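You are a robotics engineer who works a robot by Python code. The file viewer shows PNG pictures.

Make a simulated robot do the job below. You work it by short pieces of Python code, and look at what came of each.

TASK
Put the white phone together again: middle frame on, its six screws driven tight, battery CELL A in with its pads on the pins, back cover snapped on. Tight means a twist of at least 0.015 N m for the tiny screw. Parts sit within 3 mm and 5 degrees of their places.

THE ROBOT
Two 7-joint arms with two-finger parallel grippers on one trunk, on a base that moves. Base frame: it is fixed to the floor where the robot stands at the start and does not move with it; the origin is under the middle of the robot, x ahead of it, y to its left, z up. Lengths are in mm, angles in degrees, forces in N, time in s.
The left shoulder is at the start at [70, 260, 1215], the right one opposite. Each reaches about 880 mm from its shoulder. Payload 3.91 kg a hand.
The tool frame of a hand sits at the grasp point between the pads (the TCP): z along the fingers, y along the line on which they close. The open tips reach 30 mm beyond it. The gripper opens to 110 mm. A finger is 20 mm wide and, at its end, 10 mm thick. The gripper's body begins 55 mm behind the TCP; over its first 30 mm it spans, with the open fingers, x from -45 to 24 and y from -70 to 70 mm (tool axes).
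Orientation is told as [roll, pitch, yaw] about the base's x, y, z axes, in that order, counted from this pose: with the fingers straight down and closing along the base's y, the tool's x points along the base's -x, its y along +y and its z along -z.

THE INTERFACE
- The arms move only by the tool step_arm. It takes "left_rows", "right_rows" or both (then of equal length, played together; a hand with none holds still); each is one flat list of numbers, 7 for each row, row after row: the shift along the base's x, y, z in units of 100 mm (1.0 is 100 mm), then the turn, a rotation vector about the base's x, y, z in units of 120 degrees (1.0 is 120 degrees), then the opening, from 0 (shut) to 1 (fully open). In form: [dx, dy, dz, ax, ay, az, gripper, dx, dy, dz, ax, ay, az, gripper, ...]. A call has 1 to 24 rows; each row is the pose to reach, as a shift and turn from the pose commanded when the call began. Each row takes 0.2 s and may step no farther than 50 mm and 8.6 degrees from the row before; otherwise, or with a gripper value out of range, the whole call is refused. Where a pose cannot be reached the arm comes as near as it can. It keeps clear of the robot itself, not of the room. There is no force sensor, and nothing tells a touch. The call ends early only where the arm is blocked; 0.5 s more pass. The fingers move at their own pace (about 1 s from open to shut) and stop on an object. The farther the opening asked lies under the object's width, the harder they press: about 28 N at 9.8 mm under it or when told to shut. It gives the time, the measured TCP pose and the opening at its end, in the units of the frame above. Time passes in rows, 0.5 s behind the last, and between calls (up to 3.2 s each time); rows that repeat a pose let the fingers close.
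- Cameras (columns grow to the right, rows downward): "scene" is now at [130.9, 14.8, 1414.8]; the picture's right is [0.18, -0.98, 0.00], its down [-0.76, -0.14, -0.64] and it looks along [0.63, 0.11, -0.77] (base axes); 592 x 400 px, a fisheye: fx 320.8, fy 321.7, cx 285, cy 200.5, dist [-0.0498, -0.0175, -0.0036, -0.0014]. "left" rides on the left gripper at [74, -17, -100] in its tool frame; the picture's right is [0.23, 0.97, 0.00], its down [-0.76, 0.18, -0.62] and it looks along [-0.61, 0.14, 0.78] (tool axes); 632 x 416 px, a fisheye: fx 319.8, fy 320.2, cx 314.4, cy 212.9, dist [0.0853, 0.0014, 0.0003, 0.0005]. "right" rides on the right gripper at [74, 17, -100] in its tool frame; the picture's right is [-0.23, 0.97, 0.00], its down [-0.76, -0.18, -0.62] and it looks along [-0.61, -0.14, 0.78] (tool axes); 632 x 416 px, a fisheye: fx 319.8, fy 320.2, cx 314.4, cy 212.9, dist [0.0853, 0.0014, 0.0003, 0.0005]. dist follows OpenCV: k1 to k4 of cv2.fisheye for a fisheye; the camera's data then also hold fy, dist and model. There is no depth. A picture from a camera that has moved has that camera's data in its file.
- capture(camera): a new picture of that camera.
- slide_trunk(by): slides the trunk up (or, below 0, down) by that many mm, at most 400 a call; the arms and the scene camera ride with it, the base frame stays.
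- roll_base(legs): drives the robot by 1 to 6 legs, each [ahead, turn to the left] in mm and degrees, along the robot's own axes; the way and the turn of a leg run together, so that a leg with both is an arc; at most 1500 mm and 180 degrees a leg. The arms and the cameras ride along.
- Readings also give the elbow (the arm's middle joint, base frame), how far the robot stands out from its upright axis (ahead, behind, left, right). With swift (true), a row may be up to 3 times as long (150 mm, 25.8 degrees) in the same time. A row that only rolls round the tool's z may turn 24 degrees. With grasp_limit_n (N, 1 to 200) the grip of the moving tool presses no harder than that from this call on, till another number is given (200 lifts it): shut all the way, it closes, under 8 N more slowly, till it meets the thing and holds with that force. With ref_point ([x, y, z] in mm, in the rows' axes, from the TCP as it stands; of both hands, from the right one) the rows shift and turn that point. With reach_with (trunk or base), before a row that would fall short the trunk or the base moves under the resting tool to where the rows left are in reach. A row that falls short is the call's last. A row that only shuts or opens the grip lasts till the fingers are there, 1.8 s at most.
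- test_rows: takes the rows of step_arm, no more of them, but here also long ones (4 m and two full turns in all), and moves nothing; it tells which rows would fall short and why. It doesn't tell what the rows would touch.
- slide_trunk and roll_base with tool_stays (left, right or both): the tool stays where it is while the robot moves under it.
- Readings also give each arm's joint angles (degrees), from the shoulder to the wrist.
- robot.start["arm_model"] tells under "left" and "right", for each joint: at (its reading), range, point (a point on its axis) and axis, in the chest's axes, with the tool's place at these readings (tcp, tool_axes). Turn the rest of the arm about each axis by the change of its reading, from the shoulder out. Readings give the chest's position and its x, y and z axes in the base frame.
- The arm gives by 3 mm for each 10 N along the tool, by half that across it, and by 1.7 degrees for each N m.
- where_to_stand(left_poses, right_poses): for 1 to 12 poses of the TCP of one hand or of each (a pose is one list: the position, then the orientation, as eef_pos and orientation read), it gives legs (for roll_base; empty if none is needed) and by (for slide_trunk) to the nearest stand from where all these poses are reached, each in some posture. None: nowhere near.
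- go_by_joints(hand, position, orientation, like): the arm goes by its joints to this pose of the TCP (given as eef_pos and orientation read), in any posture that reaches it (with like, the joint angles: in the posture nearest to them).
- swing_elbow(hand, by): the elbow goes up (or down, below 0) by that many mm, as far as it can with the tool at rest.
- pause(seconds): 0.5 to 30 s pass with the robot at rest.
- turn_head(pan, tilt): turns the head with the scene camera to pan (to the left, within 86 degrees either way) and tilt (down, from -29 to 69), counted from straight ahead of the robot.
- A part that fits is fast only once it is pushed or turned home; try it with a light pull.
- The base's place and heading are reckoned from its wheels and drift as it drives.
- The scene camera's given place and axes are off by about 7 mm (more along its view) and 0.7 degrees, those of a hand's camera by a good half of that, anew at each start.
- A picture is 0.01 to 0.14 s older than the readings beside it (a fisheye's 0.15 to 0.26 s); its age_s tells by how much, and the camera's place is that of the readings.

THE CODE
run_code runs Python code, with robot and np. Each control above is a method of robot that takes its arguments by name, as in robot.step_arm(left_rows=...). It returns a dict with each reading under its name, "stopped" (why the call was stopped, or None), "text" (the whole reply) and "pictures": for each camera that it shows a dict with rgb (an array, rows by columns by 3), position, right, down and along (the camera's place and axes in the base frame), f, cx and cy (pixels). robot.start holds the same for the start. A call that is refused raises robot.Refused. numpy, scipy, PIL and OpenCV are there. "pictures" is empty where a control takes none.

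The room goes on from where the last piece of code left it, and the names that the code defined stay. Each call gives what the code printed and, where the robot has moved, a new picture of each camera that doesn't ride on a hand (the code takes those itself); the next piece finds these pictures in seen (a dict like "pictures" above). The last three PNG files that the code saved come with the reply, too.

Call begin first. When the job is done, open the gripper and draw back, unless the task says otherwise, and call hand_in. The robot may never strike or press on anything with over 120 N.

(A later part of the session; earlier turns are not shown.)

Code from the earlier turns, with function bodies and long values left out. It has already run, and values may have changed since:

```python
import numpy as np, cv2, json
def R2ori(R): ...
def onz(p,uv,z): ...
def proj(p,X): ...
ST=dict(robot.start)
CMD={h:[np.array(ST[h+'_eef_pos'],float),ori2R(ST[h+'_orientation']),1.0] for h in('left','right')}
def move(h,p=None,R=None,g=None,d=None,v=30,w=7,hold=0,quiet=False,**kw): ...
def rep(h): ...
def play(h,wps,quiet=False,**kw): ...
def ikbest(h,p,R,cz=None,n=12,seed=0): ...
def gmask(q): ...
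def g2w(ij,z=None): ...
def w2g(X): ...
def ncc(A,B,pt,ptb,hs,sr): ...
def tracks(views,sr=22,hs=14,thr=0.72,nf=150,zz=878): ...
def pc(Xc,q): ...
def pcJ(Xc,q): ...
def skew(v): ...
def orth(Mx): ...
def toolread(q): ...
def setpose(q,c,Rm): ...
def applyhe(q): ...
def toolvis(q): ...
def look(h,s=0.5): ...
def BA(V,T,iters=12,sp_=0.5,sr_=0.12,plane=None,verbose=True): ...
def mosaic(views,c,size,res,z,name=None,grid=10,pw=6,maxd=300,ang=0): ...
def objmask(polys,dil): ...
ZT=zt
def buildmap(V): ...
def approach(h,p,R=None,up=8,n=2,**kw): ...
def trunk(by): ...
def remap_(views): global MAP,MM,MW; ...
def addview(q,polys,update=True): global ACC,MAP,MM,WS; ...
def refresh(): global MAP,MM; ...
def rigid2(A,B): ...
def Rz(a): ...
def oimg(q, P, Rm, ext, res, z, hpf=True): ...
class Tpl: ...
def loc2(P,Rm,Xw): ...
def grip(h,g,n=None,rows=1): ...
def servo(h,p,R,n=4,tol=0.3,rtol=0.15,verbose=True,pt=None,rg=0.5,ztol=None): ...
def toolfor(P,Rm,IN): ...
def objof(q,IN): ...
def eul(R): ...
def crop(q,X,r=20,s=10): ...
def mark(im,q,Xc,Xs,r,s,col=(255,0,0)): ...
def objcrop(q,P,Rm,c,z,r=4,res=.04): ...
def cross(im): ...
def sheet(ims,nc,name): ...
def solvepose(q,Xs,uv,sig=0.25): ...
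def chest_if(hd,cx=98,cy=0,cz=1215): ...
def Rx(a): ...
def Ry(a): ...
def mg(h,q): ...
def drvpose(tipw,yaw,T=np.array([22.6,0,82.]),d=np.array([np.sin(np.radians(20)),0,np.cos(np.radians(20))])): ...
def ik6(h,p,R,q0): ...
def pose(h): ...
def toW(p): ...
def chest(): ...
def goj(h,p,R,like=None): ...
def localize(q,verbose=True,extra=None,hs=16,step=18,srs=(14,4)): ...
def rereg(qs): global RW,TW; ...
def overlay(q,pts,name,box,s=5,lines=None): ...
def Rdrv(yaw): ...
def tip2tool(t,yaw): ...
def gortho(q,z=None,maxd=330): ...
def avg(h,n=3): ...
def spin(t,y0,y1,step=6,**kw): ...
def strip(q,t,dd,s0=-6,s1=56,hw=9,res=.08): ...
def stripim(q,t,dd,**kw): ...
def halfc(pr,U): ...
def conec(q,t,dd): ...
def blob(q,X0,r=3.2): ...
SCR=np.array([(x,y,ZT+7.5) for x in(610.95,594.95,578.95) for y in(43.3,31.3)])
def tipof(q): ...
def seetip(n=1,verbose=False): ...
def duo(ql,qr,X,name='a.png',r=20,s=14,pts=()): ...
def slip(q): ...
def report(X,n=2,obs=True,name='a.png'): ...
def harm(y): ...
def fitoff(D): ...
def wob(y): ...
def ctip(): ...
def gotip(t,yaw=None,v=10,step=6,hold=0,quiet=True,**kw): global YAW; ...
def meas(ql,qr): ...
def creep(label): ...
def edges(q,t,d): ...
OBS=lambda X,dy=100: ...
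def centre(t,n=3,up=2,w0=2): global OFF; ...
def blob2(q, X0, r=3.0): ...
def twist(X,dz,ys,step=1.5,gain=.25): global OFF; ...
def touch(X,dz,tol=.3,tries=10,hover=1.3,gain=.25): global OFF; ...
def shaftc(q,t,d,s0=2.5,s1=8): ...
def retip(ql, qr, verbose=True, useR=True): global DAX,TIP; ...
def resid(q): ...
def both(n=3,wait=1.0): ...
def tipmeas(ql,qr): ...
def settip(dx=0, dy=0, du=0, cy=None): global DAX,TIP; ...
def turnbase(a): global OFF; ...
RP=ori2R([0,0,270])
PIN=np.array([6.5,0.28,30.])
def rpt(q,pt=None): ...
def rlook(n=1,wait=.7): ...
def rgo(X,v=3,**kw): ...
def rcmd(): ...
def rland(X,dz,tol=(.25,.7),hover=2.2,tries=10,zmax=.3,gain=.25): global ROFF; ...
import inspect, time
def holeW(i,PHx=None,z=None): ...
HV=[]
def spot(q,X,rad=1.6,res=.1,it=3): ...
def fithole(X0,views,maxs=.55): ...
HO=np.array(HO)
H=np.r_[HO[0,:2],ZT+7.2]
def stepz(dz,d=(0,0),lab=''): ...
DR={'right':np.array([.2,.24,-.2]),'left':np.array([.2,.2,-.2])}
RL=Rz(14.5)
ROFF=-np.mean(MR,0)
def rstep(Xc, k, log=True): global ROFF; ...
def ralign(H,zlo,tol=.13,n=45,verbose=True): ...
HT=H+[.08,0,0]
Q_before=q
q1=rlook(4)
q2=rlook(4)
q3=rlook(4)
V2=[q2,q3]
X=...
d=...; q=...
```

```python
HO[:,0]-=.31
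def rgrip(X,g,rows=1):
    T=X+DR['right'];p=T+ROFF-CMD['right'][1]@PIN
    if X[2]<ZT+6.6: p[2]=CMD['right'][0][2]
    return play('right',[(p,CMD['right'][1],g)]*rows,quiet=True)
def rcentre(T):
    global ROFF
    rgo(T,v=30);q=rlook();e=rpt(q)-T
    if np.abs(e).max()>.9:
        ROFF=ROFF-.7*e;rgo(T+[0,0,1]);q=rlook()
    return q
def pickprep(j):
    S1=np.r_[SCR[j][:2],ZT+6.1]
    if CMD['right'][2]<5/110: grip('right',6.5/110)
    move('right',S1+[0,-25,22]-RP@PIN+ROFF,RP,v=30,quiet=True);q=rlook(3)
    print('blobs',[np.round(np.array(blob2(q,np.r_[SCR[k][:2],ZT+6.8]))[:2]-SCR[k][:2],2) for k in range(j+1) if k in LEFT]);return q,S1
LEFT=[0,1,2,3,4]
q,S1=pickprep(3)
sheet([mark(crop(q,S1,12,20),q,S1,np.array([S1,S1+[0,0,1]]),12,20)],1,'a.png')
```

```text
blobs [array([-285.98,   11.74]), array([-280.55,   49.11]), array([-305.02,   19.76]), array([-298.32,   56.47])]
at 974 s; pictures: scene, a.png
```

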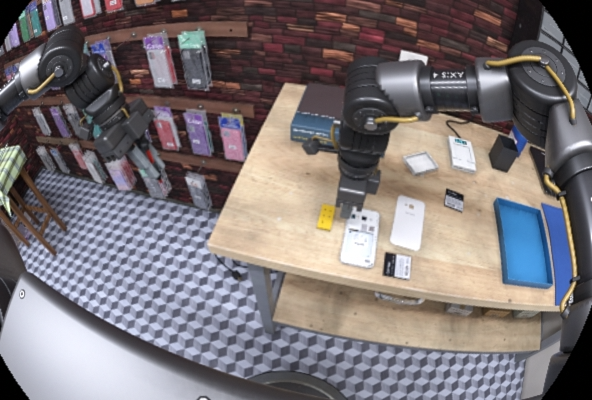

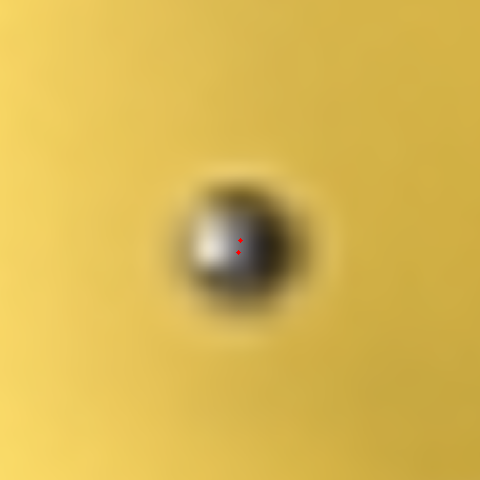

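```python
def scrpos(q,k):
    X=np.r_[SCR[k][:2],ZT+6.6];return np.array(onz(q,blob2(q,X),ZT+6.6)).reshape(-1)[:2]
for k in LEFT: print(k,np.round(scrpos(q,k)-SCR[k][:2],2))
def pickscrew(S1):
    move('right',S1+[0,0,8]-RP@PIN+ROFF,RP,v=30,quiet=True);rcentre(S1+[0,0,4])
    for t in range(6):
        q,X=ralign(S1,2.0,tol=.2,verbose=False)
        if q is None: continue
        kz=-np.ceil(X[2]-S1[2]+DR['right'][2]+.05)
        q,X,d=rstep(X,[0,0,kz],log=False);e=X-S1;print('landed',np.round(e,2))
        if np.hypot(*e[:2])<.35 and e[2]<.25: break
        rgo(S1+[0,0,3])
    else: raise RuntimeError('no landing')
    rgrip(X,1.0/110,rows=2);q=rlook(2);X=rpt(q);print('gripped',np.round(X-S1,2),ST['right_width'])
    eg=toolvis(q)[1].T@(S1-X)
    move('right',d=[-.15,-.2,14],v=40,quiet=True);q2=rlook(3);print('lifted',np.round(rpt(q2)-S1,2),ST['right_width'],'eg',eg.round(2))
    return q,q2,eg
qa,qb,eg=pickscrew(S1)
move('right',[622,-35,ZT+55],RP,v=20,quiet=True);qc=rlook(4)
sheet([crop(x,rpt(x),12,20) for x in (qa,qb,qc,HV[0])],2,'a.png')
```

```text
0 [ 0.02 -0.16]
1 [-0.01 -0.17]
2 [-0.01 -0.13]
3 [ 0.02 -0.1 ]
4 [-0.07 -0.1 ]
aligned after 3 [-0.19 -0.03  3.13] D [ 0.17  0.22 -0.18]
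landed [-0.28 -0.19 -0.33]
gripped [-0.1  -0.03 -0.34] 1.9
lifted [-0.15  0.36 11.9 ] 0.0 eg [ 0.03  0.1  -0.34]
at 988 s; pictures: scene, a.png
```

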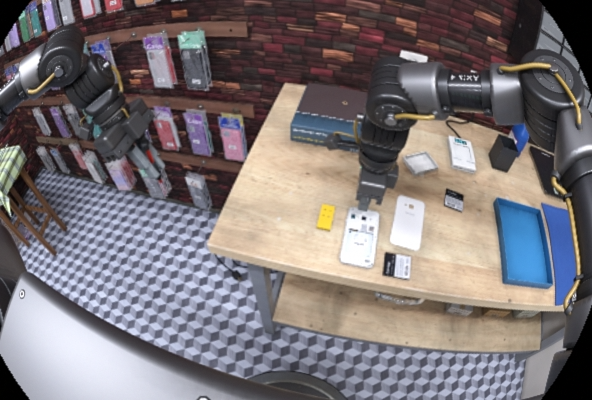

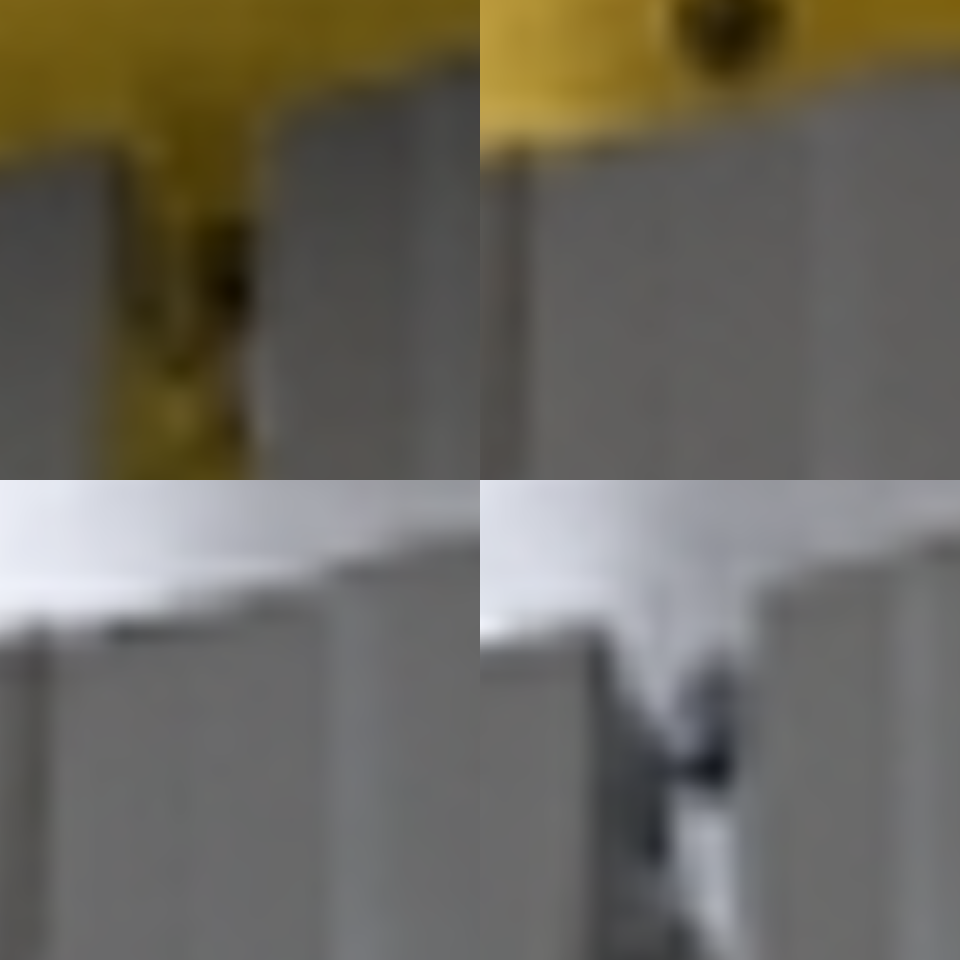

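```python
def ralign(H,zlo,tol=.13,n=60,verbose=False,zwin=None):
    q=rlook();X=rpt(q)
    for i in range(n):
        f=RL.T@(X+DR['right']-H);z=X[2]-H[2]
        zok=True if zwin is None else (f[2]-zwin[0])%1<=zwin[1]-zwin[0]
        if np.hypot(*f[:2])<tol and zlo<=z<zlo+2.3 and zok: print('aligned after',i,np.round(f,2),'D',DR['right'].round(2));return q,X
        k=-np.round(RL.T@(X+2*DR['right']-H));k[2]=1 if z<zlo+1.3 else -max(1,int(z-zlo-1))
        q,X,d=rstep(X,k)
        if verbose: print(k,np.round(d,2),'->',np.round(X-H,2))
    return None,X
def pickscrew(S1,zwin=(-.5,-.05),g=1.0):
    move('right',S1+[0,0,8]-RP@PIN+ROFF,RP,v=30,quiet=True);rcentre(S1+[0,0,4])
    for t in range(6):
        if CMD['right'][2]<5/110: grip('right',6.5/110)
        q,X=ralign(S1,2.0,tol=.25,zwin=zwin)
        if q is None: continue
        kz=-np.floor(X[2]-S1[2]+DR['right'][2]-zwin[0])
        q,X,d=rstep(X,[0,0,kz],log=False);e=X-S1;print('landed',np.round(e,2))
        if np.hypot(*e[:2])<.4 and e[2]<.1:
            rgrip(X,g/110,rows=2);q=rlook(2);X=rpt(q);print('gripped',np.round(X-S1,2),ST['right_width'])
            if 1.1<=ST['right_width']<=1.55 and np.hypot(*(X-S1)[:2])<.6: break
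            rgrip(X,6.5/110)
        rgo(S1+[0,0,3])
    else: raise RuntimeError('no landing')
    eg=toolvis(q)[1].T@(S1-X)
    move('right',d=[-.15,-.2,14],v=40,quiet=True);q2=rlook(3);print('lifted',np.round(rpt(q2)-S1,2),ST['right_width'],'eg',eg.round(2))
    return q,q2,eg
q,S1=pickprep(3)
for k in LEFT: print(k,np.round(scrpos(q,k)-SCR[k][:2],2))
S1[:2]=scrpos(q,3)+[0,.1]
qa,qb,eg=pickscrew(S1)
move('right',[622,-35,ZT+55],RP,v=20,quiet=True);qc=rlook(4)
sheet([crop(x,rpt(x),12,20) for x in (qa,qb,qc,HV[0])],2,'a.png')
```

```text
right t 989.5 pos [621.9 -33.8 937. ] ori [  0.1  -0.1 -90.1] w 6.2 err [-0.1   1.2   1.54] [-0.1  -0.1  -0.11] J [105.3, -1.6, -122.9, 85.2, -58.0, 17.8, -92.9]
blobs [array([-286.82,   12.16]), array([-281.4 ,   49.66]), array([-306.13,   20.27]), array([-299.99,   57.2 ])]
0 [ 0.08 -0.17]
1 [-0.01 -0.13]
2 [ 0.05 -0.13]
3 [-0.23 -0.05]
4 [-0.08 -0.03]
Traceback (most recent call last):
  File "code120", line 31, in <module>
    qa,qb,eg=pickscrew(S1)
             ~~~~~~~~~^^^^
  File "code120", line 24, in pickscrew
    else: raise RuntimeError('no landing')
          ^^^^^^^^^^^^^^^^^^^^^^^^^^^^^^^^
RuntimeError: no landing
at 1322 s; pictures: scene
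```

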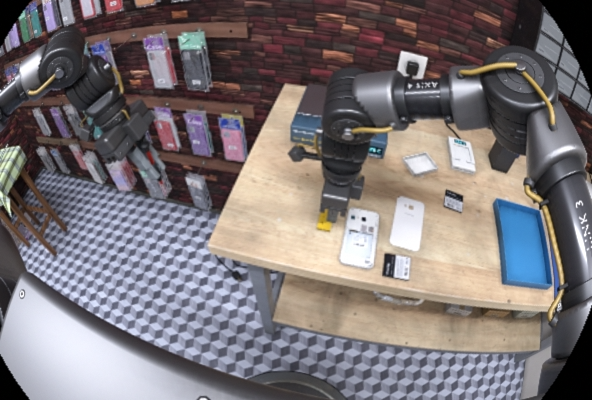

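```python
rep('right'); print(ROFF,DR,chest()[0],ST['right_elbow'])
q,X=ralign(S1,2.0,tol=.25,n=12,verbose=True,zwin=(-.5,-.05))
q=rlook(3);print(R2ori(toolvis(q)[1]))
sheet([mark(crop(q,S1,30,12),q,S1,np.array([S1,rpt(q)]),30,12)],1,'a.png')
```

```text
right t 1321.7 pos [595.2  24.1 920.6] ori [  0.1  -0.1 -90.1] w 6.2 err [-0.15  0.69  1.36] [-0.1  -0.1  -0.11] J [102.8, -9.4, -121.9, 82.0, -57.8, 16.8, -87.6]
[ 0.875 -1.158 -0.507] {'right': array([ 0.166,  0.211, -0.177]), 'left': array([ 0.2,  0.2, -0.2])} [  82.407    0.237 1227.475] [540.3, 52.6, 1289.8]
[-1.  0.  1.] [-0.01 -0.01 -0.  ] -> [ 0.85 -0.2   2.36]
[-1.  0.  1.] [0.01 0.01 0.01] -> [ 0.85 -0.19  2.37]
[-1.  0.  1.] [ 0.01 -0.    0.01] -> [ 0.86 -0.19  2.38]
[-1.  0.  1.] [-0.    0.02 -0.  ] -> [ 0.85 -0.18  2.38]
[-1.  0.  1.] [-0.   -0.02 -0.02] -> [ 0.85 -0.2   2.36]
[-1.  0.  1.] [0. 0. 0.] -> [ 0.85 -0.2   2.37]
[-1.  0.  1.] [0.01 0.01 0.01] -> [ 0.86 -0.19  2.37]
[-1.  0.  1.] [0.   0.   0.02] -> [ 0.86 -0.19  2.39]
[-1.  0.  1.] [-0.01  0.   -0.02] -> [ 0.85 -0.18  2.37]
[-1.  0.  1.] [-0.02 -0.01 -0.01] -> [ 0.84 -0.2   2.36]
[-1.  0.  1.] [0.01 0.   0.01] -> [ 0.85 -0.2   2.37]
[-1.  0.  1.] [0.01 0.02 0.  ] -> [ 0.85 -0.18  2.37]
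[ -0.024  -0.174 -89.964]
at 1334 s; pictures: scene, a.png
```

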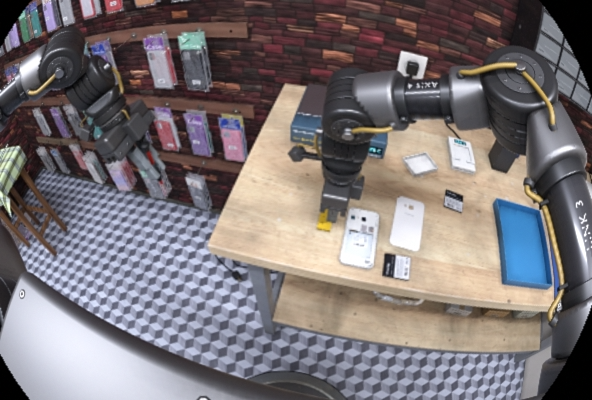

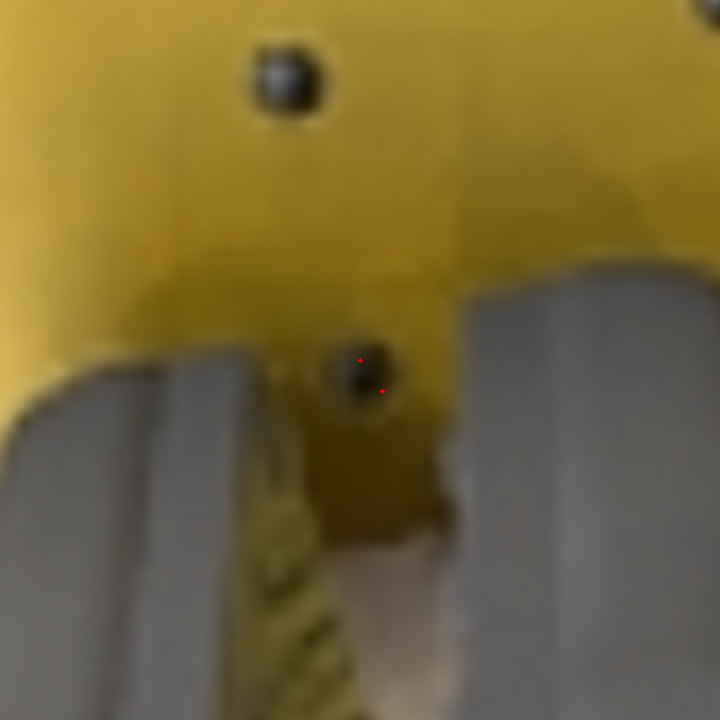

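```python
def rstep(Xc,k,log=True):
    global ROFF
    T=Xc+DR['right']+RL@np.array(k,float);rgo(T,v=10);q=rlook(wait=.6);X=rpt(q);d=RL.T@(X-Xc)
    moved=np.linalg.norm(d)>.18
    if log:
        if moved:
            ROFF=ROFF+.25*(T-X);r=RL.T@(X-Xc-DR['right']);r-=np.round(r)
            if np.abs(r).max()<.2: DR['right']=DR['right']+.15*(RL@r)
        else: ROFF=ROFF+.4*(RL@np.array(k,float))
    return q,X,d
t0=time.time()
q,X=ralign(S1,2.0,tol=.25,n=25,verbose=True,zwin=(-.5,-.05));print(time.time()-t0,ROFF)
```

```text
[-1.  0.  1.] [0.   0.01 0.  ] -> [ 0.85 -0.18  2.37]
[-1.  0.  1.] [-1.15 -0.07  0.97] -> [-0.25 -0.54  3.34]
[-0.  0. -1.] [ 0.27  0.3  -1.49] -> [-0.07 -0.18  1.85]
[-0. -0.  1.] [ 0.03 -0.05  0.08] -> [-0.02 -0.22  1.92]
[-0. -0.  1.] [0.24 0.18 0.86] -> [0.16 0.02 2.78]
[-1. -0.  1.] [-0.75  0.16  0.84] -> [-0.6  -0.01  3.62]
[ 0. -0. -1.] [ 0.17  0.18 -1.2 ] -> [-0.48  0.21  2.42]
[-0. -1.  1.] [-0.69 -0.85  0.87] -> [-0.94 -0.79  3.29]
[1. 0. 1.] [ 1.14 -0.88  0.82] -> [ 0.39 -1.35  4.11]
[-0.  1. -1.] [-0.79  1.13 -1.17] -> [-0.66 -0.45  2.94]
[ 0. -0.  1.] [ 0.04 -0.04  0.01] -> [-0.61 -0.48  2.95]
[0. 0. 1.] [0.23 0.21 0.86] -> [-0.44 -0.22  3.81]
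[ 0. -0. -1.] [ 0.21 -0.84 -1.21] -> [-0.02 -0.99  2.59]
[-0.  1.  1.] [0.26 1.08 0.84] -> [-0.05  0.13  3.43]
[-0. -0. -1.] [ 0.18  0.2  -1.22] -> [0.08 0.37 2.21]
[-1. -1.  1.] [-0.64 -0.81  1.24] -> [-0.34 -0.58  3.45]
[ 0.  0. -1.] [ 0.32  0.27 -0.65] -> [-0.09 -0.23  2.79]
aligned after 17 [ 0.07 -0.04  2.61] D [ 0.17  0.21 -0.18]
75.03358697891235 [ 0.856 -0.65   0.504]
at 1353 s; pictures: scene
```

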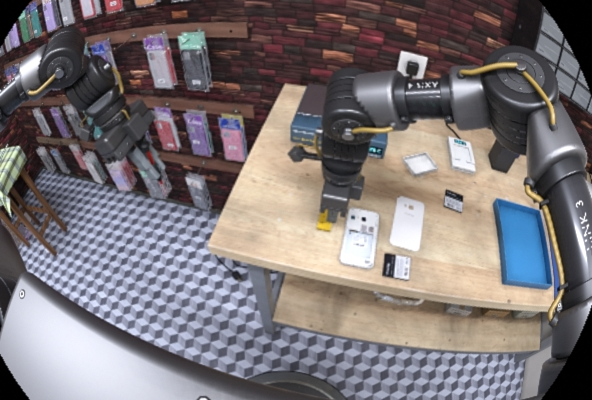

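```python
def pickscrew(S1,zwin=(-.55,-.05),g=1.0,start=True):
    if start: move('right',S1+[0,0,8]-RP@PIN+ROFF,RP,v=30,quiet=True);rcentre(S1+[0,0,4])
    for t in range(3):
        if CMD['right'][2]<5/110: grip('right',6.5/110)
        q,X=ralign(S1,2.0,tol=.28,zwin=zwin,n=25)
        if q is None: continue
        kz=-np.floor(X[2]-S1[2]+DR['right'][2]-zwin[0])
        q,X,d=rstep(X,[0,0,kz],log=False);e=X-S1;print('landed',np.round(e,2))
        if np.hypot(*e[:2])<.45 and e[2]<.1:
            rgrip(X,g/110,rows=2);q=rlook(2);X=rpt(q);print('gripped',np.round(X-S1,2),ST['right_width'])
            if 1.1<=ST['right_width']<=1.55 and np.hypot(*(X-S1)[:2])<.6: break
            rgrip(X,6.5/110)
        rgo(S1+[0,0,3])
    else: raise RuntimeError('no landing')
    eg=toolvis(q)[1].T@(S1-X)
    move('right',d=[-.15,-.2,14],v=40,quiet=True);q2=rlook(3);print('lifted',np.round(rpt(q2)-S1,2),ST['right_width'],'eg',eg.round(2))
    return q,q2,eg
t0=time.time()
qa,qb,eg=pickscrew(S1,start=False)
move('right',[622,-35,ZT+55],RP,v=20,quiet=True);qc=rlook(4)
sheet([crop(x,rpt(x),12,20) for x in (qa,qb,qc,HV[0])],2,'a.png');print(time.time()-t0)
```

```text
aligned after 0 [ 0.09 -0.1   2.65] D [ 0.17  0.21 -0.18]
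landed [ 0.03 -0.07  0.61]
aligned after 15 [-0.14 -0.04  3.72] D [ 0.18  0.23 -0.16]
landed [ 0.1  -1.11 -0.31]
aligned after 3 [0.05 0.01 2.95] D [ 0.18  0.21 -0.17]
landed [-0.73  0.02  0.62]
Traceback (most recent call last):
  File "code123", line 19, in <module>
    qa,qb,eg=pickscrew(S1,start=False)
             ~~~~~~~~~^^^^^^^^^^^^^^^^
  File "code123", line 14, in pickscrew
    else: raise RuntimeError('no landing')
          ^^^^^^^^^^^^^^^^^^^^^^^^^^^^^^^^
RuntimeError: no landing
at 1379 s; pictures: scene
```

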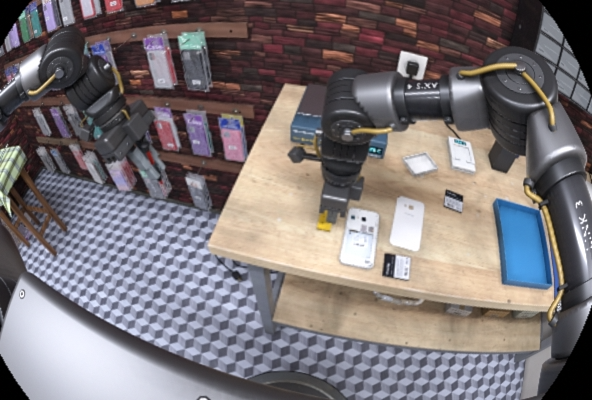

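```python
def pickscrew(S1,g=1.0,start=True,n=40):
    if CMD['right'][2]<5/110: grip('right',6.5/110)
    if start: move('right',S1+[0,0,8]-RP@PIN+ROFF,RP,v=30,quiet=True);rcentre(S1+[0,0,3])
    q=rlook();X=rpt(q);okl=lambda e:abs(e[0])<.33 and -.45<e[1]<1.0
    for i in range(n):
        e=X-S1
        if okl(e) and e[2]<-.08:
            print('landed',i,np.round(e,2))
            rgrip(X,g/110,rows=2);q=rlook(2);X=rpt(q);print('gripped',np.round(X-S1,2),ST['right_width'])
            if 1.1<=ST['right_width']<=1.55 and abs(X[0]-S1[0])<.6: break
            rgrip(X,6.5/110);q,X,d=rstep(X,[0,0,2],log=False);continue
        k=-np.round(RL.T@(e+DR['right']-[0,.25,0]));f=e+DR['right']+RL@np.r_[k[:2],0]
        zf=(f[2]+.62)%1-.62
        if okl(f) and zf<-.1 and e[2]>.15: k[2]=np.round(zf-f[2]);lg=False
        else:
            k=-np.round(RL.T@(e+2*DR['right']-[0,.25,0]));k[2]=(2 if e[2]<.2 else 1) if e[2]<1.6 else -max(1,int(e[2]-.8));lg=e[2]>0
        q,X,d=rstep(X,k,log=lg)
    else: raise RuntimeError('no landing')
    eg=toolvis(q)[1].T@(S1-X)
    move('right',d=[-.15,-.2,14],v=40,quiet=True);q2=rlook(3);print('lifted',np.round(rpt(q2)-S1,2),ST['right_width'],'eg',eg.round(2))
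    return q,q2,eg
t0=time.time()
qa,qb,eg=pickscrew(S1,start=False)
move('right',[622,-35,ZT+55],RP,v=20,quiet=True);qc=rlook(4)
sheet([crop(x,rpt(x),12,20) for x in (qa,qb,qc,HV[0])],2,'a.png');print(time.time()-t0)
```

```text
landed 5 [-0.28  0.08 -0.14]
gripped [ 0.15 -0.72  0.84] 0.0
landed 10 [ 0.23  0.66 -0.32]
gripped [ 0.45  0.9  -0.33] 1.3
lifted [ 0.07  1.11 13.45] 1.3 eg [-0.9  -0.45 -0.33]
60.14174294471741
at 1398 s; pictures: scene, a.png
```

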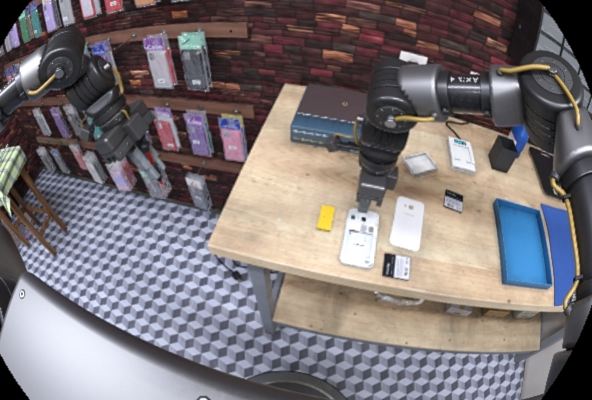

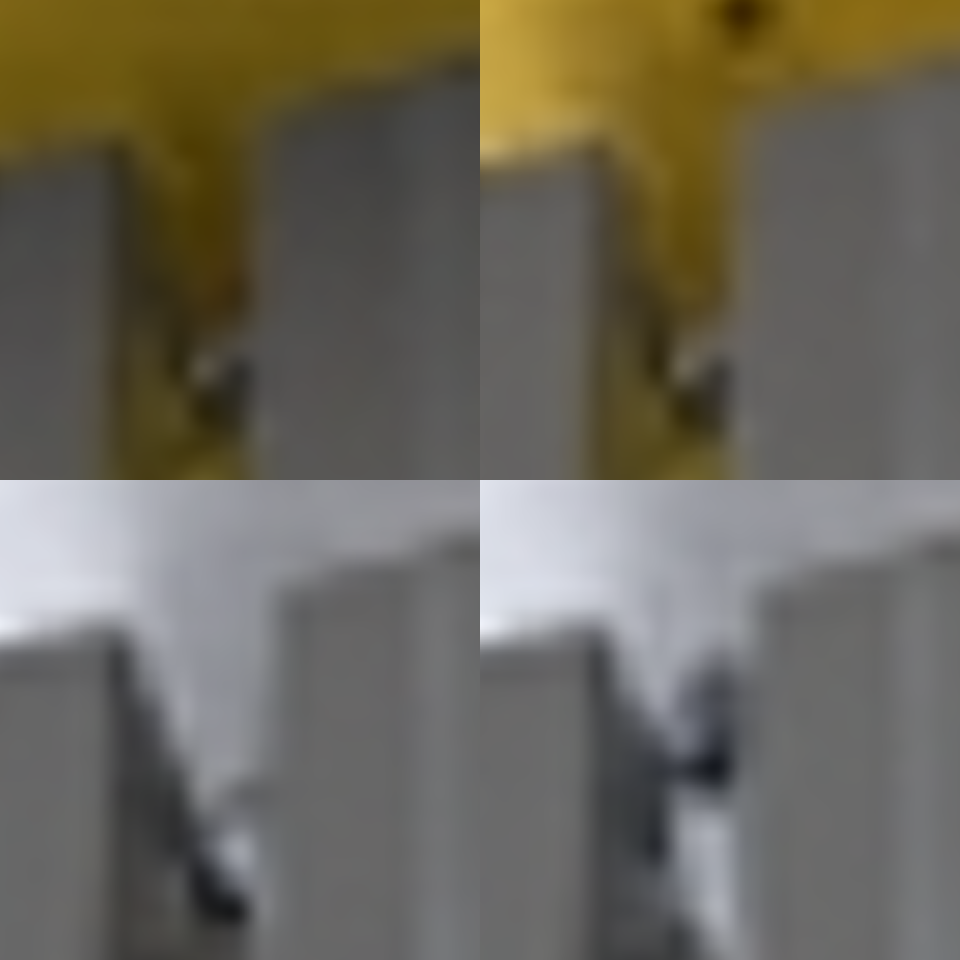

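```python
LEFT=[0,1,2,4]
move('right',S1+[0,-25,22]-RP@PIN+ROFF,RP,v=30,quiet=True);qh=rlook(4)
im=mosaic([qh],(595,35),(80,60),.08,ZT+6.3,'a.png',grid=5)
def yspot(q,X,z,it=3):
    X=np.r_[X[:2],z]
    for i in range(it): X[:2]=np.array(onz(q,blob2(q,X),z)).reshape(-1)[:2]
    return X
Xh=yspot(qb,S1+[0,-2.4,0],ZT+5.8);print('hole from qb',Xh,'from qh',yspot(qh,S1+[0,-2.4,0],ZT+5.8))
p,R=toolvis(qa);print('in tool at grip',R.T@(Xh-p))
```

```text
hole from qb [597.489  24.194 886.23 ] from qh [595.     31.271 886.23 ]
in tool at grip [-1.556  2.59  29.997]
at 1399 s; pictures: scene, a.png
```

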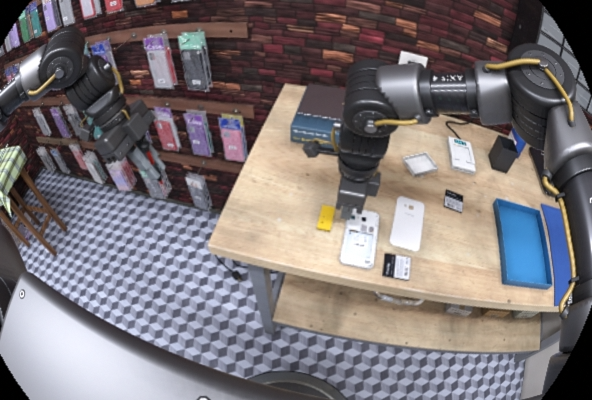

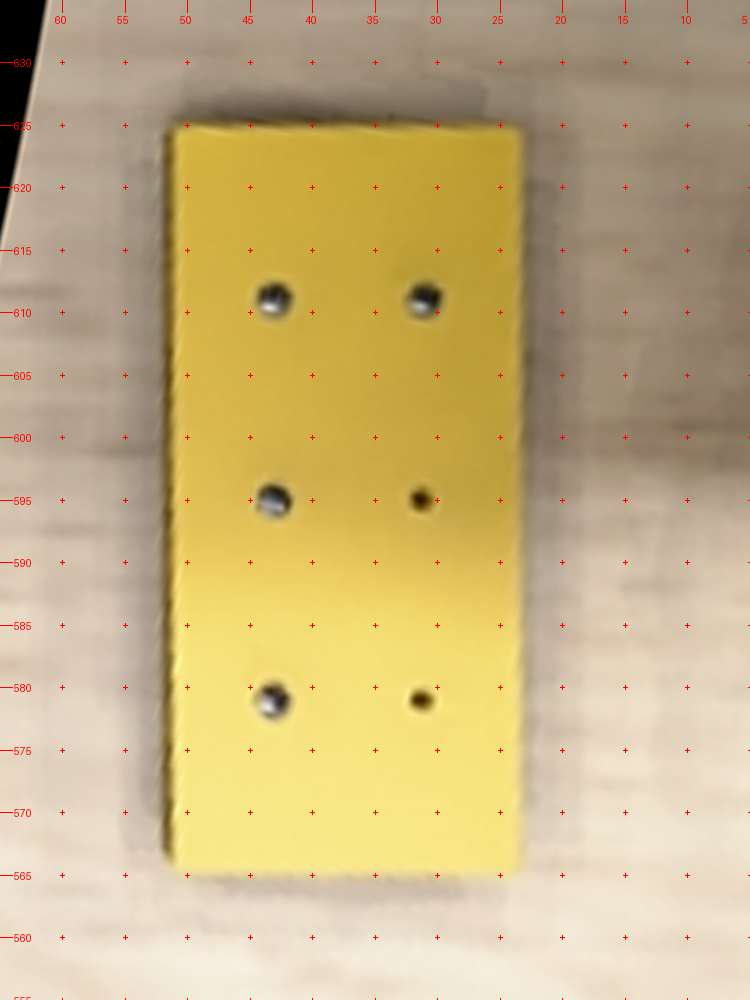

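```python
t0=time.time()
HH=np.array([595.0,31.27,ZT+6.1])
T=HH+[.08,1.85,0]
move('right',T+[0,0,8]-RP@PIN+ROFF,RP,v=30,quiet=True);rcentre(T+[0,0,3])
def rlandfine(T,zlo,zwin,tol=.15,acc=.25,tries=4):
    for t in range(tries):
        q,X=ralign(T,zlo,tol=tol,zwin=zwin if zwin[1]-zwin[0]<1 else None,n=30)
        if q is None: continue
        kz=-np.floor(X[2]-T[2]+DR['right'][2]-zwin[0])
        q,X,d=rstep(X,[0,0,kz],log=False);e=X-T;print('landed',np.round(e,2))
        if np.hypot(*e[:2])<acc and e[2]>zwin[1]+.3 and False: pass
        if np.hypot(*e[:2])<acc and e[2]<zwin[1]+.3: return q,X
        q,X,d=rstep(X,[0,0,2],log=False)
    raise RuntimeError('no landing')
q,X=rlandfine(T,1.2,(-.3,.7),tol=.2,acc=.3)
qa=rlook(3);rgrip(X,6.5/110);qb=rlook(3);print(np.round(rpt(qb)-T,2))
move('right',d=[0,0,14],v=40,quiet=True);qc=rlook(3)
move('right',d=[0,-45,0],quiet=True);qd=rlook(3)
sheet([mark(crop(x,HH,12,20),x,HH,HH[None],12,20) for x in (qa,qb,qc,qd)],2,'a.png');print(time.time()-t0)
```

```text
aligned after 10 [0.18 0.03 1.42] D [ 0.16  0.23 -0.18]
landed [ 0.45 -0.9   0.46]
aligned after 11 [0.05 0.01 3.15] D [ 0.17  0.23 -0.19]
landed [-0.03  0.06  0.17]
[ 0.25  0.24 -0.12]
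233.74937963485718
at 1468 s; pictures: scene, a.png
```

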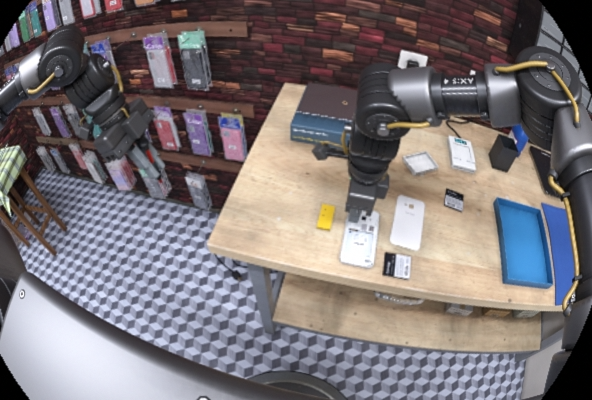

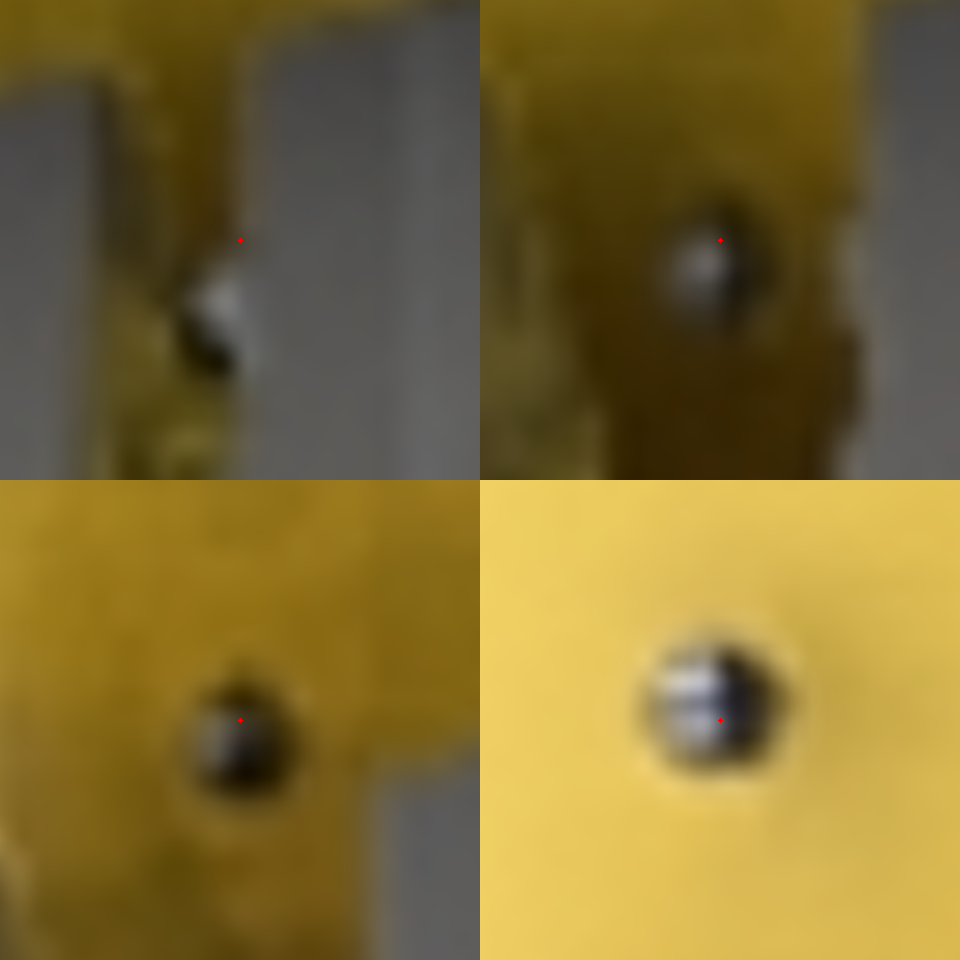

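```python
move('right',[600,25,ZT+52],RP,quiet=True);qe=rlook(3)
move('right',[545,-10,ZT+52],RP,quiet=True);qf=rlook(3)
for k in [3,1,2,4]:
    X=np.r_[SCR[k][:2],ZT+6.8];print(k,[ (np.round(yspot(q,X,ZT+6.6)[:2]-X[:2],2),np.round(((q['position']-X)/(q['position']-X)[2])[:2],2)) for q in (qc,qd,qe,qf) if 5<proj(q,X)[0][1]<300])
sheet([crop(x,np.r_[603,37,ZT+6],45,8) for x in (qc,qd,qe,qf)],2,'a.png')
```

```text
3 [(array([-0.03, -0.61]), array([0.13, 0.5 ])), (array([0.12, 0.38]), array([0.13, 0.16])), (array([-0.02, -0.65]), array([0.16, 0.48])), (array([0.98, 0.2 ]), array([-0.22,  0.23]))]
1 [(array([ 0.23, -0.36]), array([0.02, 0.5 ])), (array([ 0.25, -0.09]), array([0.02, 0.16])), (array([ 0.18, -0.26]), array([0.05, 0.48])), (array([ 0.36, -0.13]), array([-0.33,  0.23]))]
2 [(array([-0.04, -0.17]), array([0.13, 0.41])), (array([ 0.02, -0.11]), array([0.13, 0.08])), (array([-0.02, -0.19]), array([0.16, 0.39])), (array([ 0.18, -0.12]), array([-0.22,  0.15]))]
4 [(array([-0.05, -0.24]), array([0.25, 0.41])), (array([-0.02, -0.07]), array([0.25, 0.08])), (array([-0.06, -0.17]), array([0.28, 0.39])), (array([ 0.16, -0.1 ]), array([-0.11,  0.15]))]
at 1471 s; pictures: scene, a.png
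```

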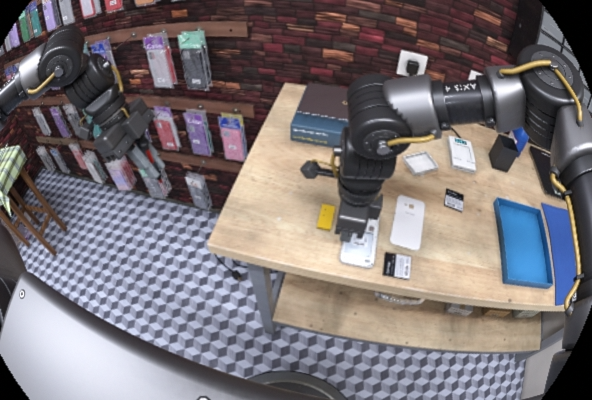

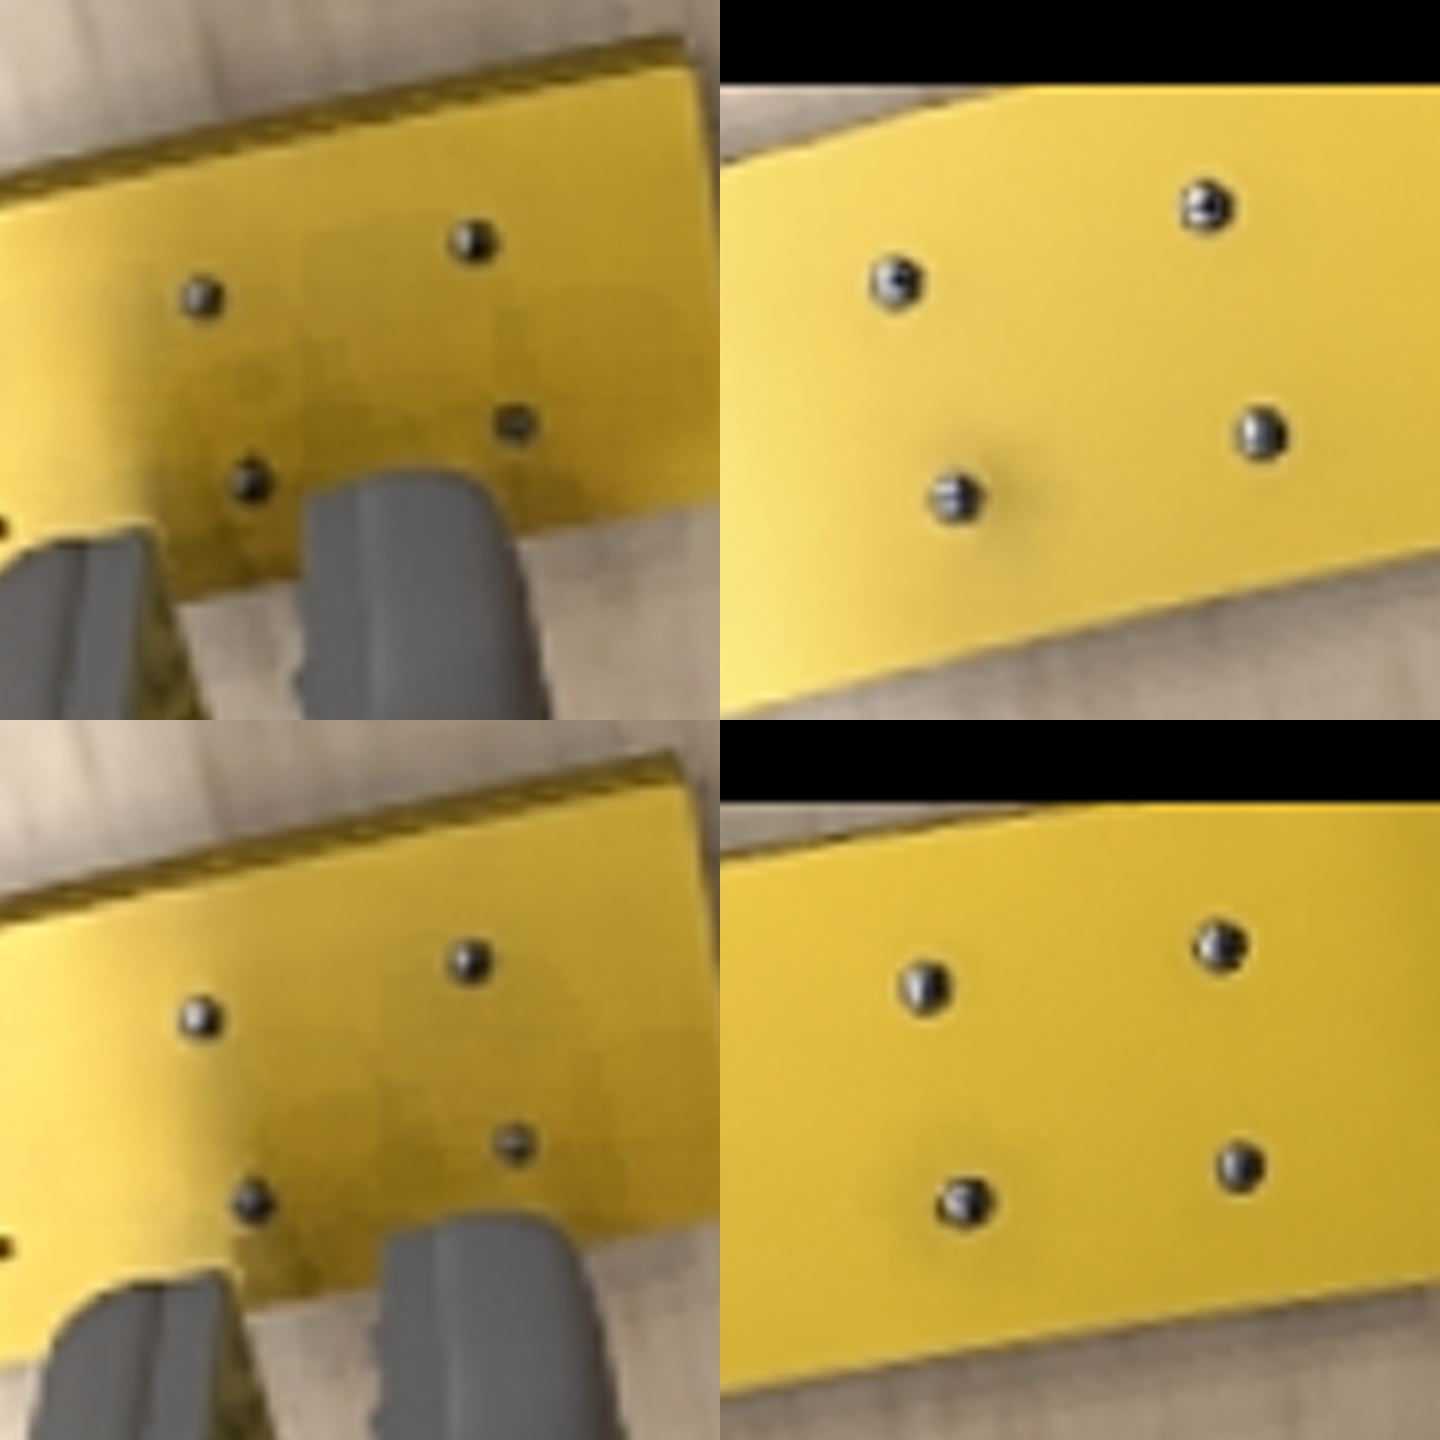

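```python
def rsettle(T,ok,zlo,zwin,n=40,yb=0):
    # shuffle on the lattice till the pin rests in the window round T
    q=rlook();X=rpt(q)
    for i in range(n):
        e=X-T
        if ok(e) and zwin[0]-.1<e[2]<zwin[1]+.1: print('settled',i,np.round(e,2));return q,X
        k=-np.round(RL.T@(e+DR['right']-[0,yb,0]));f=e+DR['right']+RL@np.r_[k[:2],0]
        zf=(f[2]-zwin[0])%1+zwin[0];kz=np.round(zf-f[2])
        if ok(f) and zf<zwin[1] and (kz!=0 or k[:2].any()): k[2]=kz
        else:
            k=-np.round(RL.T@(e+2*DR['right']-[0,yb,0]));k[2]=1 if e[2]<zlo+1.3 else -max(1,int(e[2]-zlo-.3))
        q,X,d=rstep(X,k)
    raise RuntimeError('not settled')
t0=time.time()
S=np.array([595.29,32.19,ZT+6.1+2.55])
move('right',S+[0,0,12]-RP@PIN+ROFF,RP,v=30,quiet=True);rcentre(S+[0,0,4])
D=DR['right']
q,X=rsettle(S-D,lambda e:abs(e[0])<.2 and abs(e[1])<.6,-.8,(-.85,-.25))
qa=rlook(3)
sheet([mark(crop(qa,rpt(qa),12,20),qa,rpt(qa),np.array([S,rpt(qa)]),12,20)],1,'a.png');print(time.time()-t0,ROFF)
```

```text
settled 3 [-0.09 -0.03 -0.55]
23.697641611099243 [ 0.258 -0.492 -0.036]
at 1478 s; pictures: scene, a.png
```

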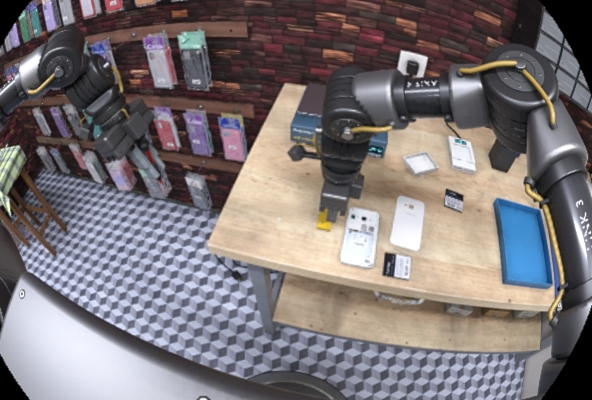

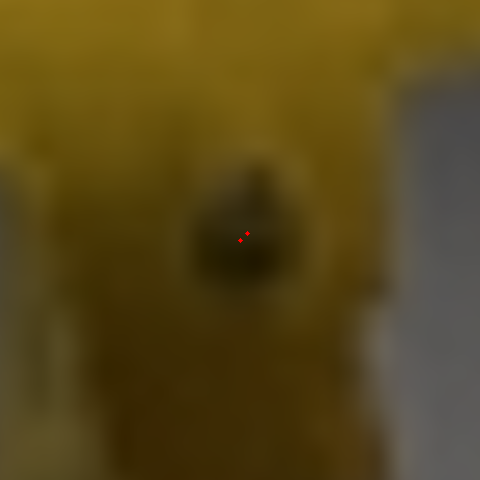

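```python
rgrip(X,1.0/110,rows=2);qb=rlook(3);X=rpt(qb);print('gripped',np.round(X-S,2),ST['right_width'])
eg=toolvis(qb)[1].T@(S-X);print(eg)
move('right',d=[-.15,-.2,14],v=40,quiet=True);qc=rlook(3);print(ST['right_width'])
move('right',[622,-35,ZT+55],RP,v=20,quiet=True);qd=rlook(4)
sheet([crop(x,rpt(x),12,20) for x in (qb,qc,qd,HV[0])],2,'a.png')
```

```text
gripped [-0.07 -0.08 -0.4 ] 1.5
[ 0.082  0.071 -0.404]
1.5
at 1483 s; pictures: scene, a.png
```

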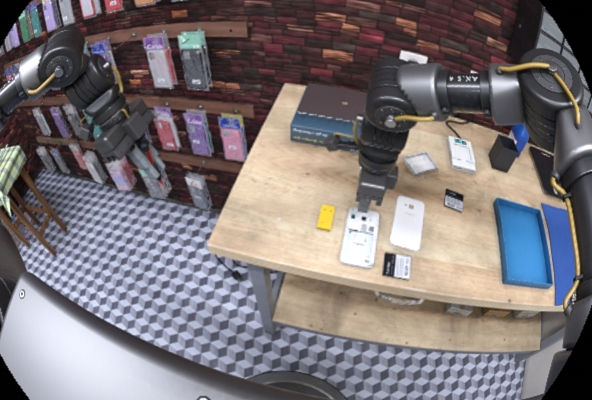

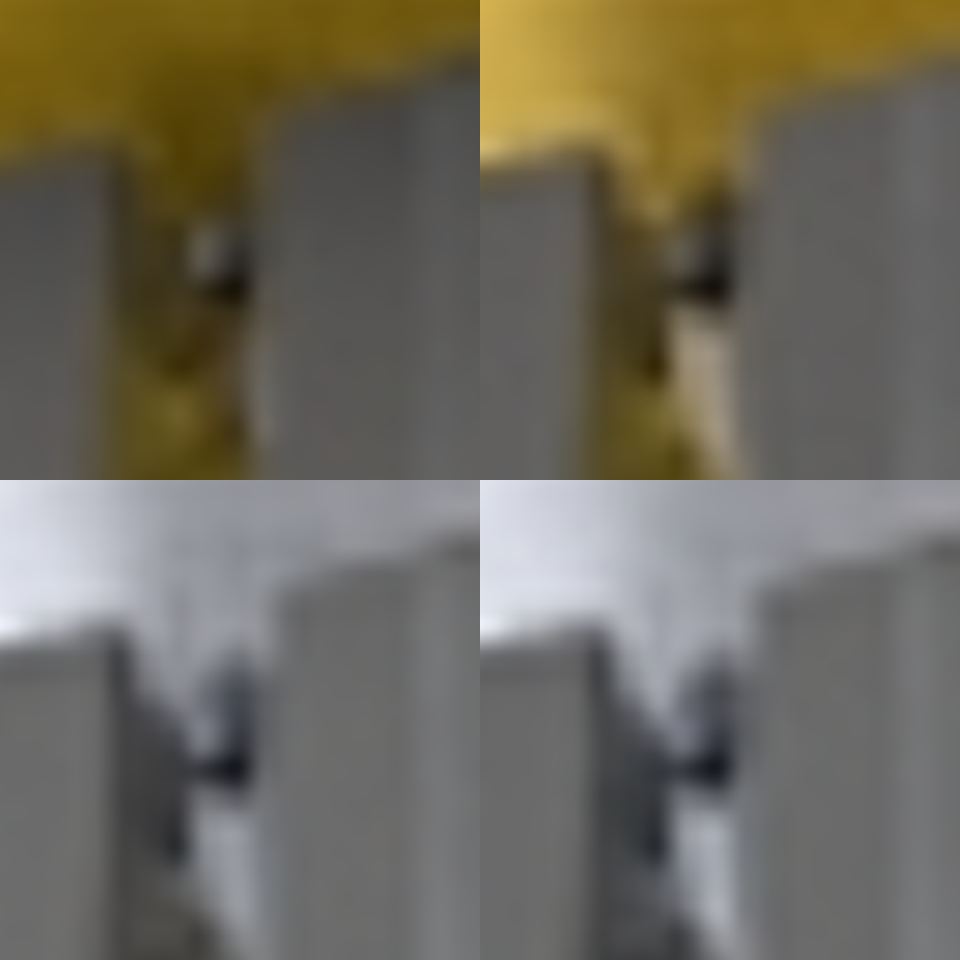

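```python
def placeprep(i):
    vs=[]
    for dy in (-52,-25):
        move('right',[HO[i,0]-12,HO[i,1]+dy,ZT+52],RP,v=25,quiet=True);vs.append(rlook(3))
    Xs=[]
    for q in vs:
        s=spot(q,np.r_[HO[i,:2],ZT+7.2]);print('hole',np.round(s[0][:2]-HO[i,:2],2),int(s[1]),q['ninl']);Xs.append(s[0])
    H=np.mean(Xs,0);return H,vs
def placescrew(H,ex=0,zwin=(1.15,1.95)):
    T=H+[.08-.05,-ex-.05,0]
    move('right',T+[0,0,10]-RP@PIN+ROFF,RP,v=30,quiet=True);rcentre(T+[0,0,5])
    for t in range(3):
        q,X=ralign(T,3.1,tol=.16,zwin=zwin,n=30)
        if q is None: continue
        q0=q;kz=-np.floor(X[2]-T[2]+DR['right'][2]-zwin[0])
        q,X,d=rstep(X,[0,0,kz],log=False);e=X-T;print('landed',np.round(e,2),ST['right_width'])
        return q0,rlook(3),X,T
    raise RuntimeError('not aligned')
t0=time.time()
H,vs=placeprep(1)
q0,q1,X,T=placescrew(H,ex=eg[0])
sheet([mark(crop(x,rpt(x),12,20),x,rpt(x),np.array([H,rpt(x)]),12,20) for x in (q0,q1)],2,'a.png');print(time.time()-t0,ROFF)
```

```text
hole [ 0.01 -0.01] 237 143
hole [-0.03  0.09] 176 113
aligned after 16 [-0.12 -0.    4.8 ] D [ 0.17  0.21 -0.15]
landed [-0.13 -0.04  1.82] 1.5
87.7557954788208 [ 0.62  -0.799 -0.235]
at 1510 s; pictures: scene, a.png
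```

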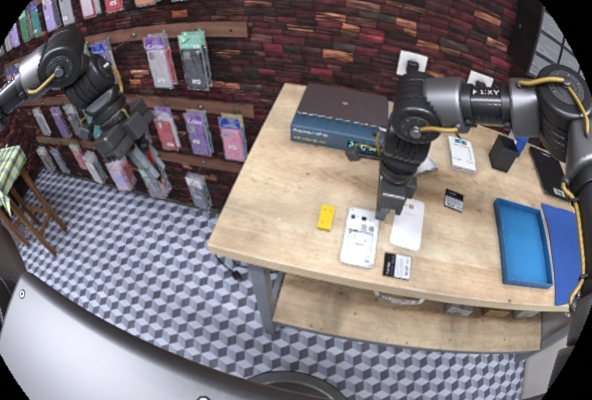

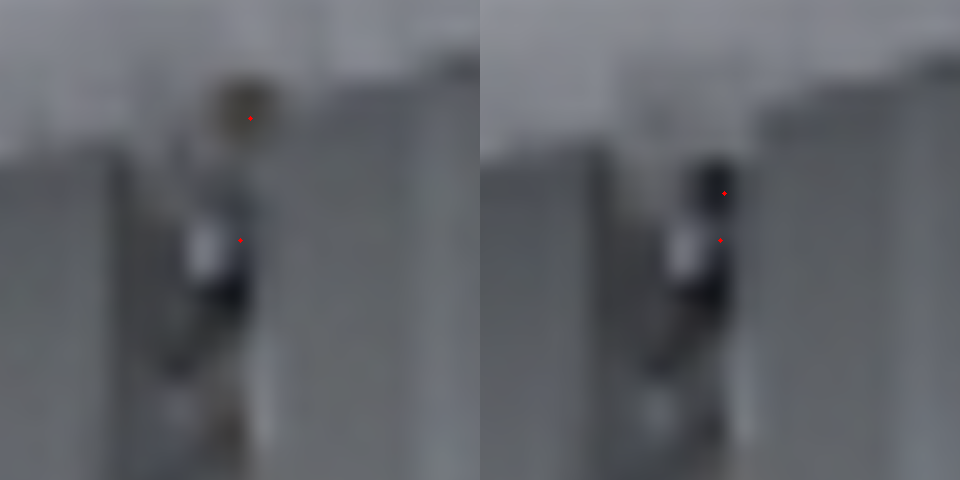

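```python
def release(X,H):
    rgrip(X,6.5/110);q1=rlook(2);print('released',np.round(rpt(q1)-H,2),ST['right_width'])
    move('right',d=[0,0,14],v=40,quiet=True);q2=rlook(3)
    move('right',[H[0]-14,H[1]-54,ZT+52],RP,quiet=True);q3=rlook(3)
    return [mark(crop(q,H,12,16),q,H,np.array([H,H+[0,0,2]]),12,16) for q in (q1,q2,q3)]
sheet(release(X,H),3,'a.png');HO[1,:2]=H[:2]
```

```text
released [0.02 0.05 1.65] 7.3
at 1514 s; pictures: scene, a.png
```

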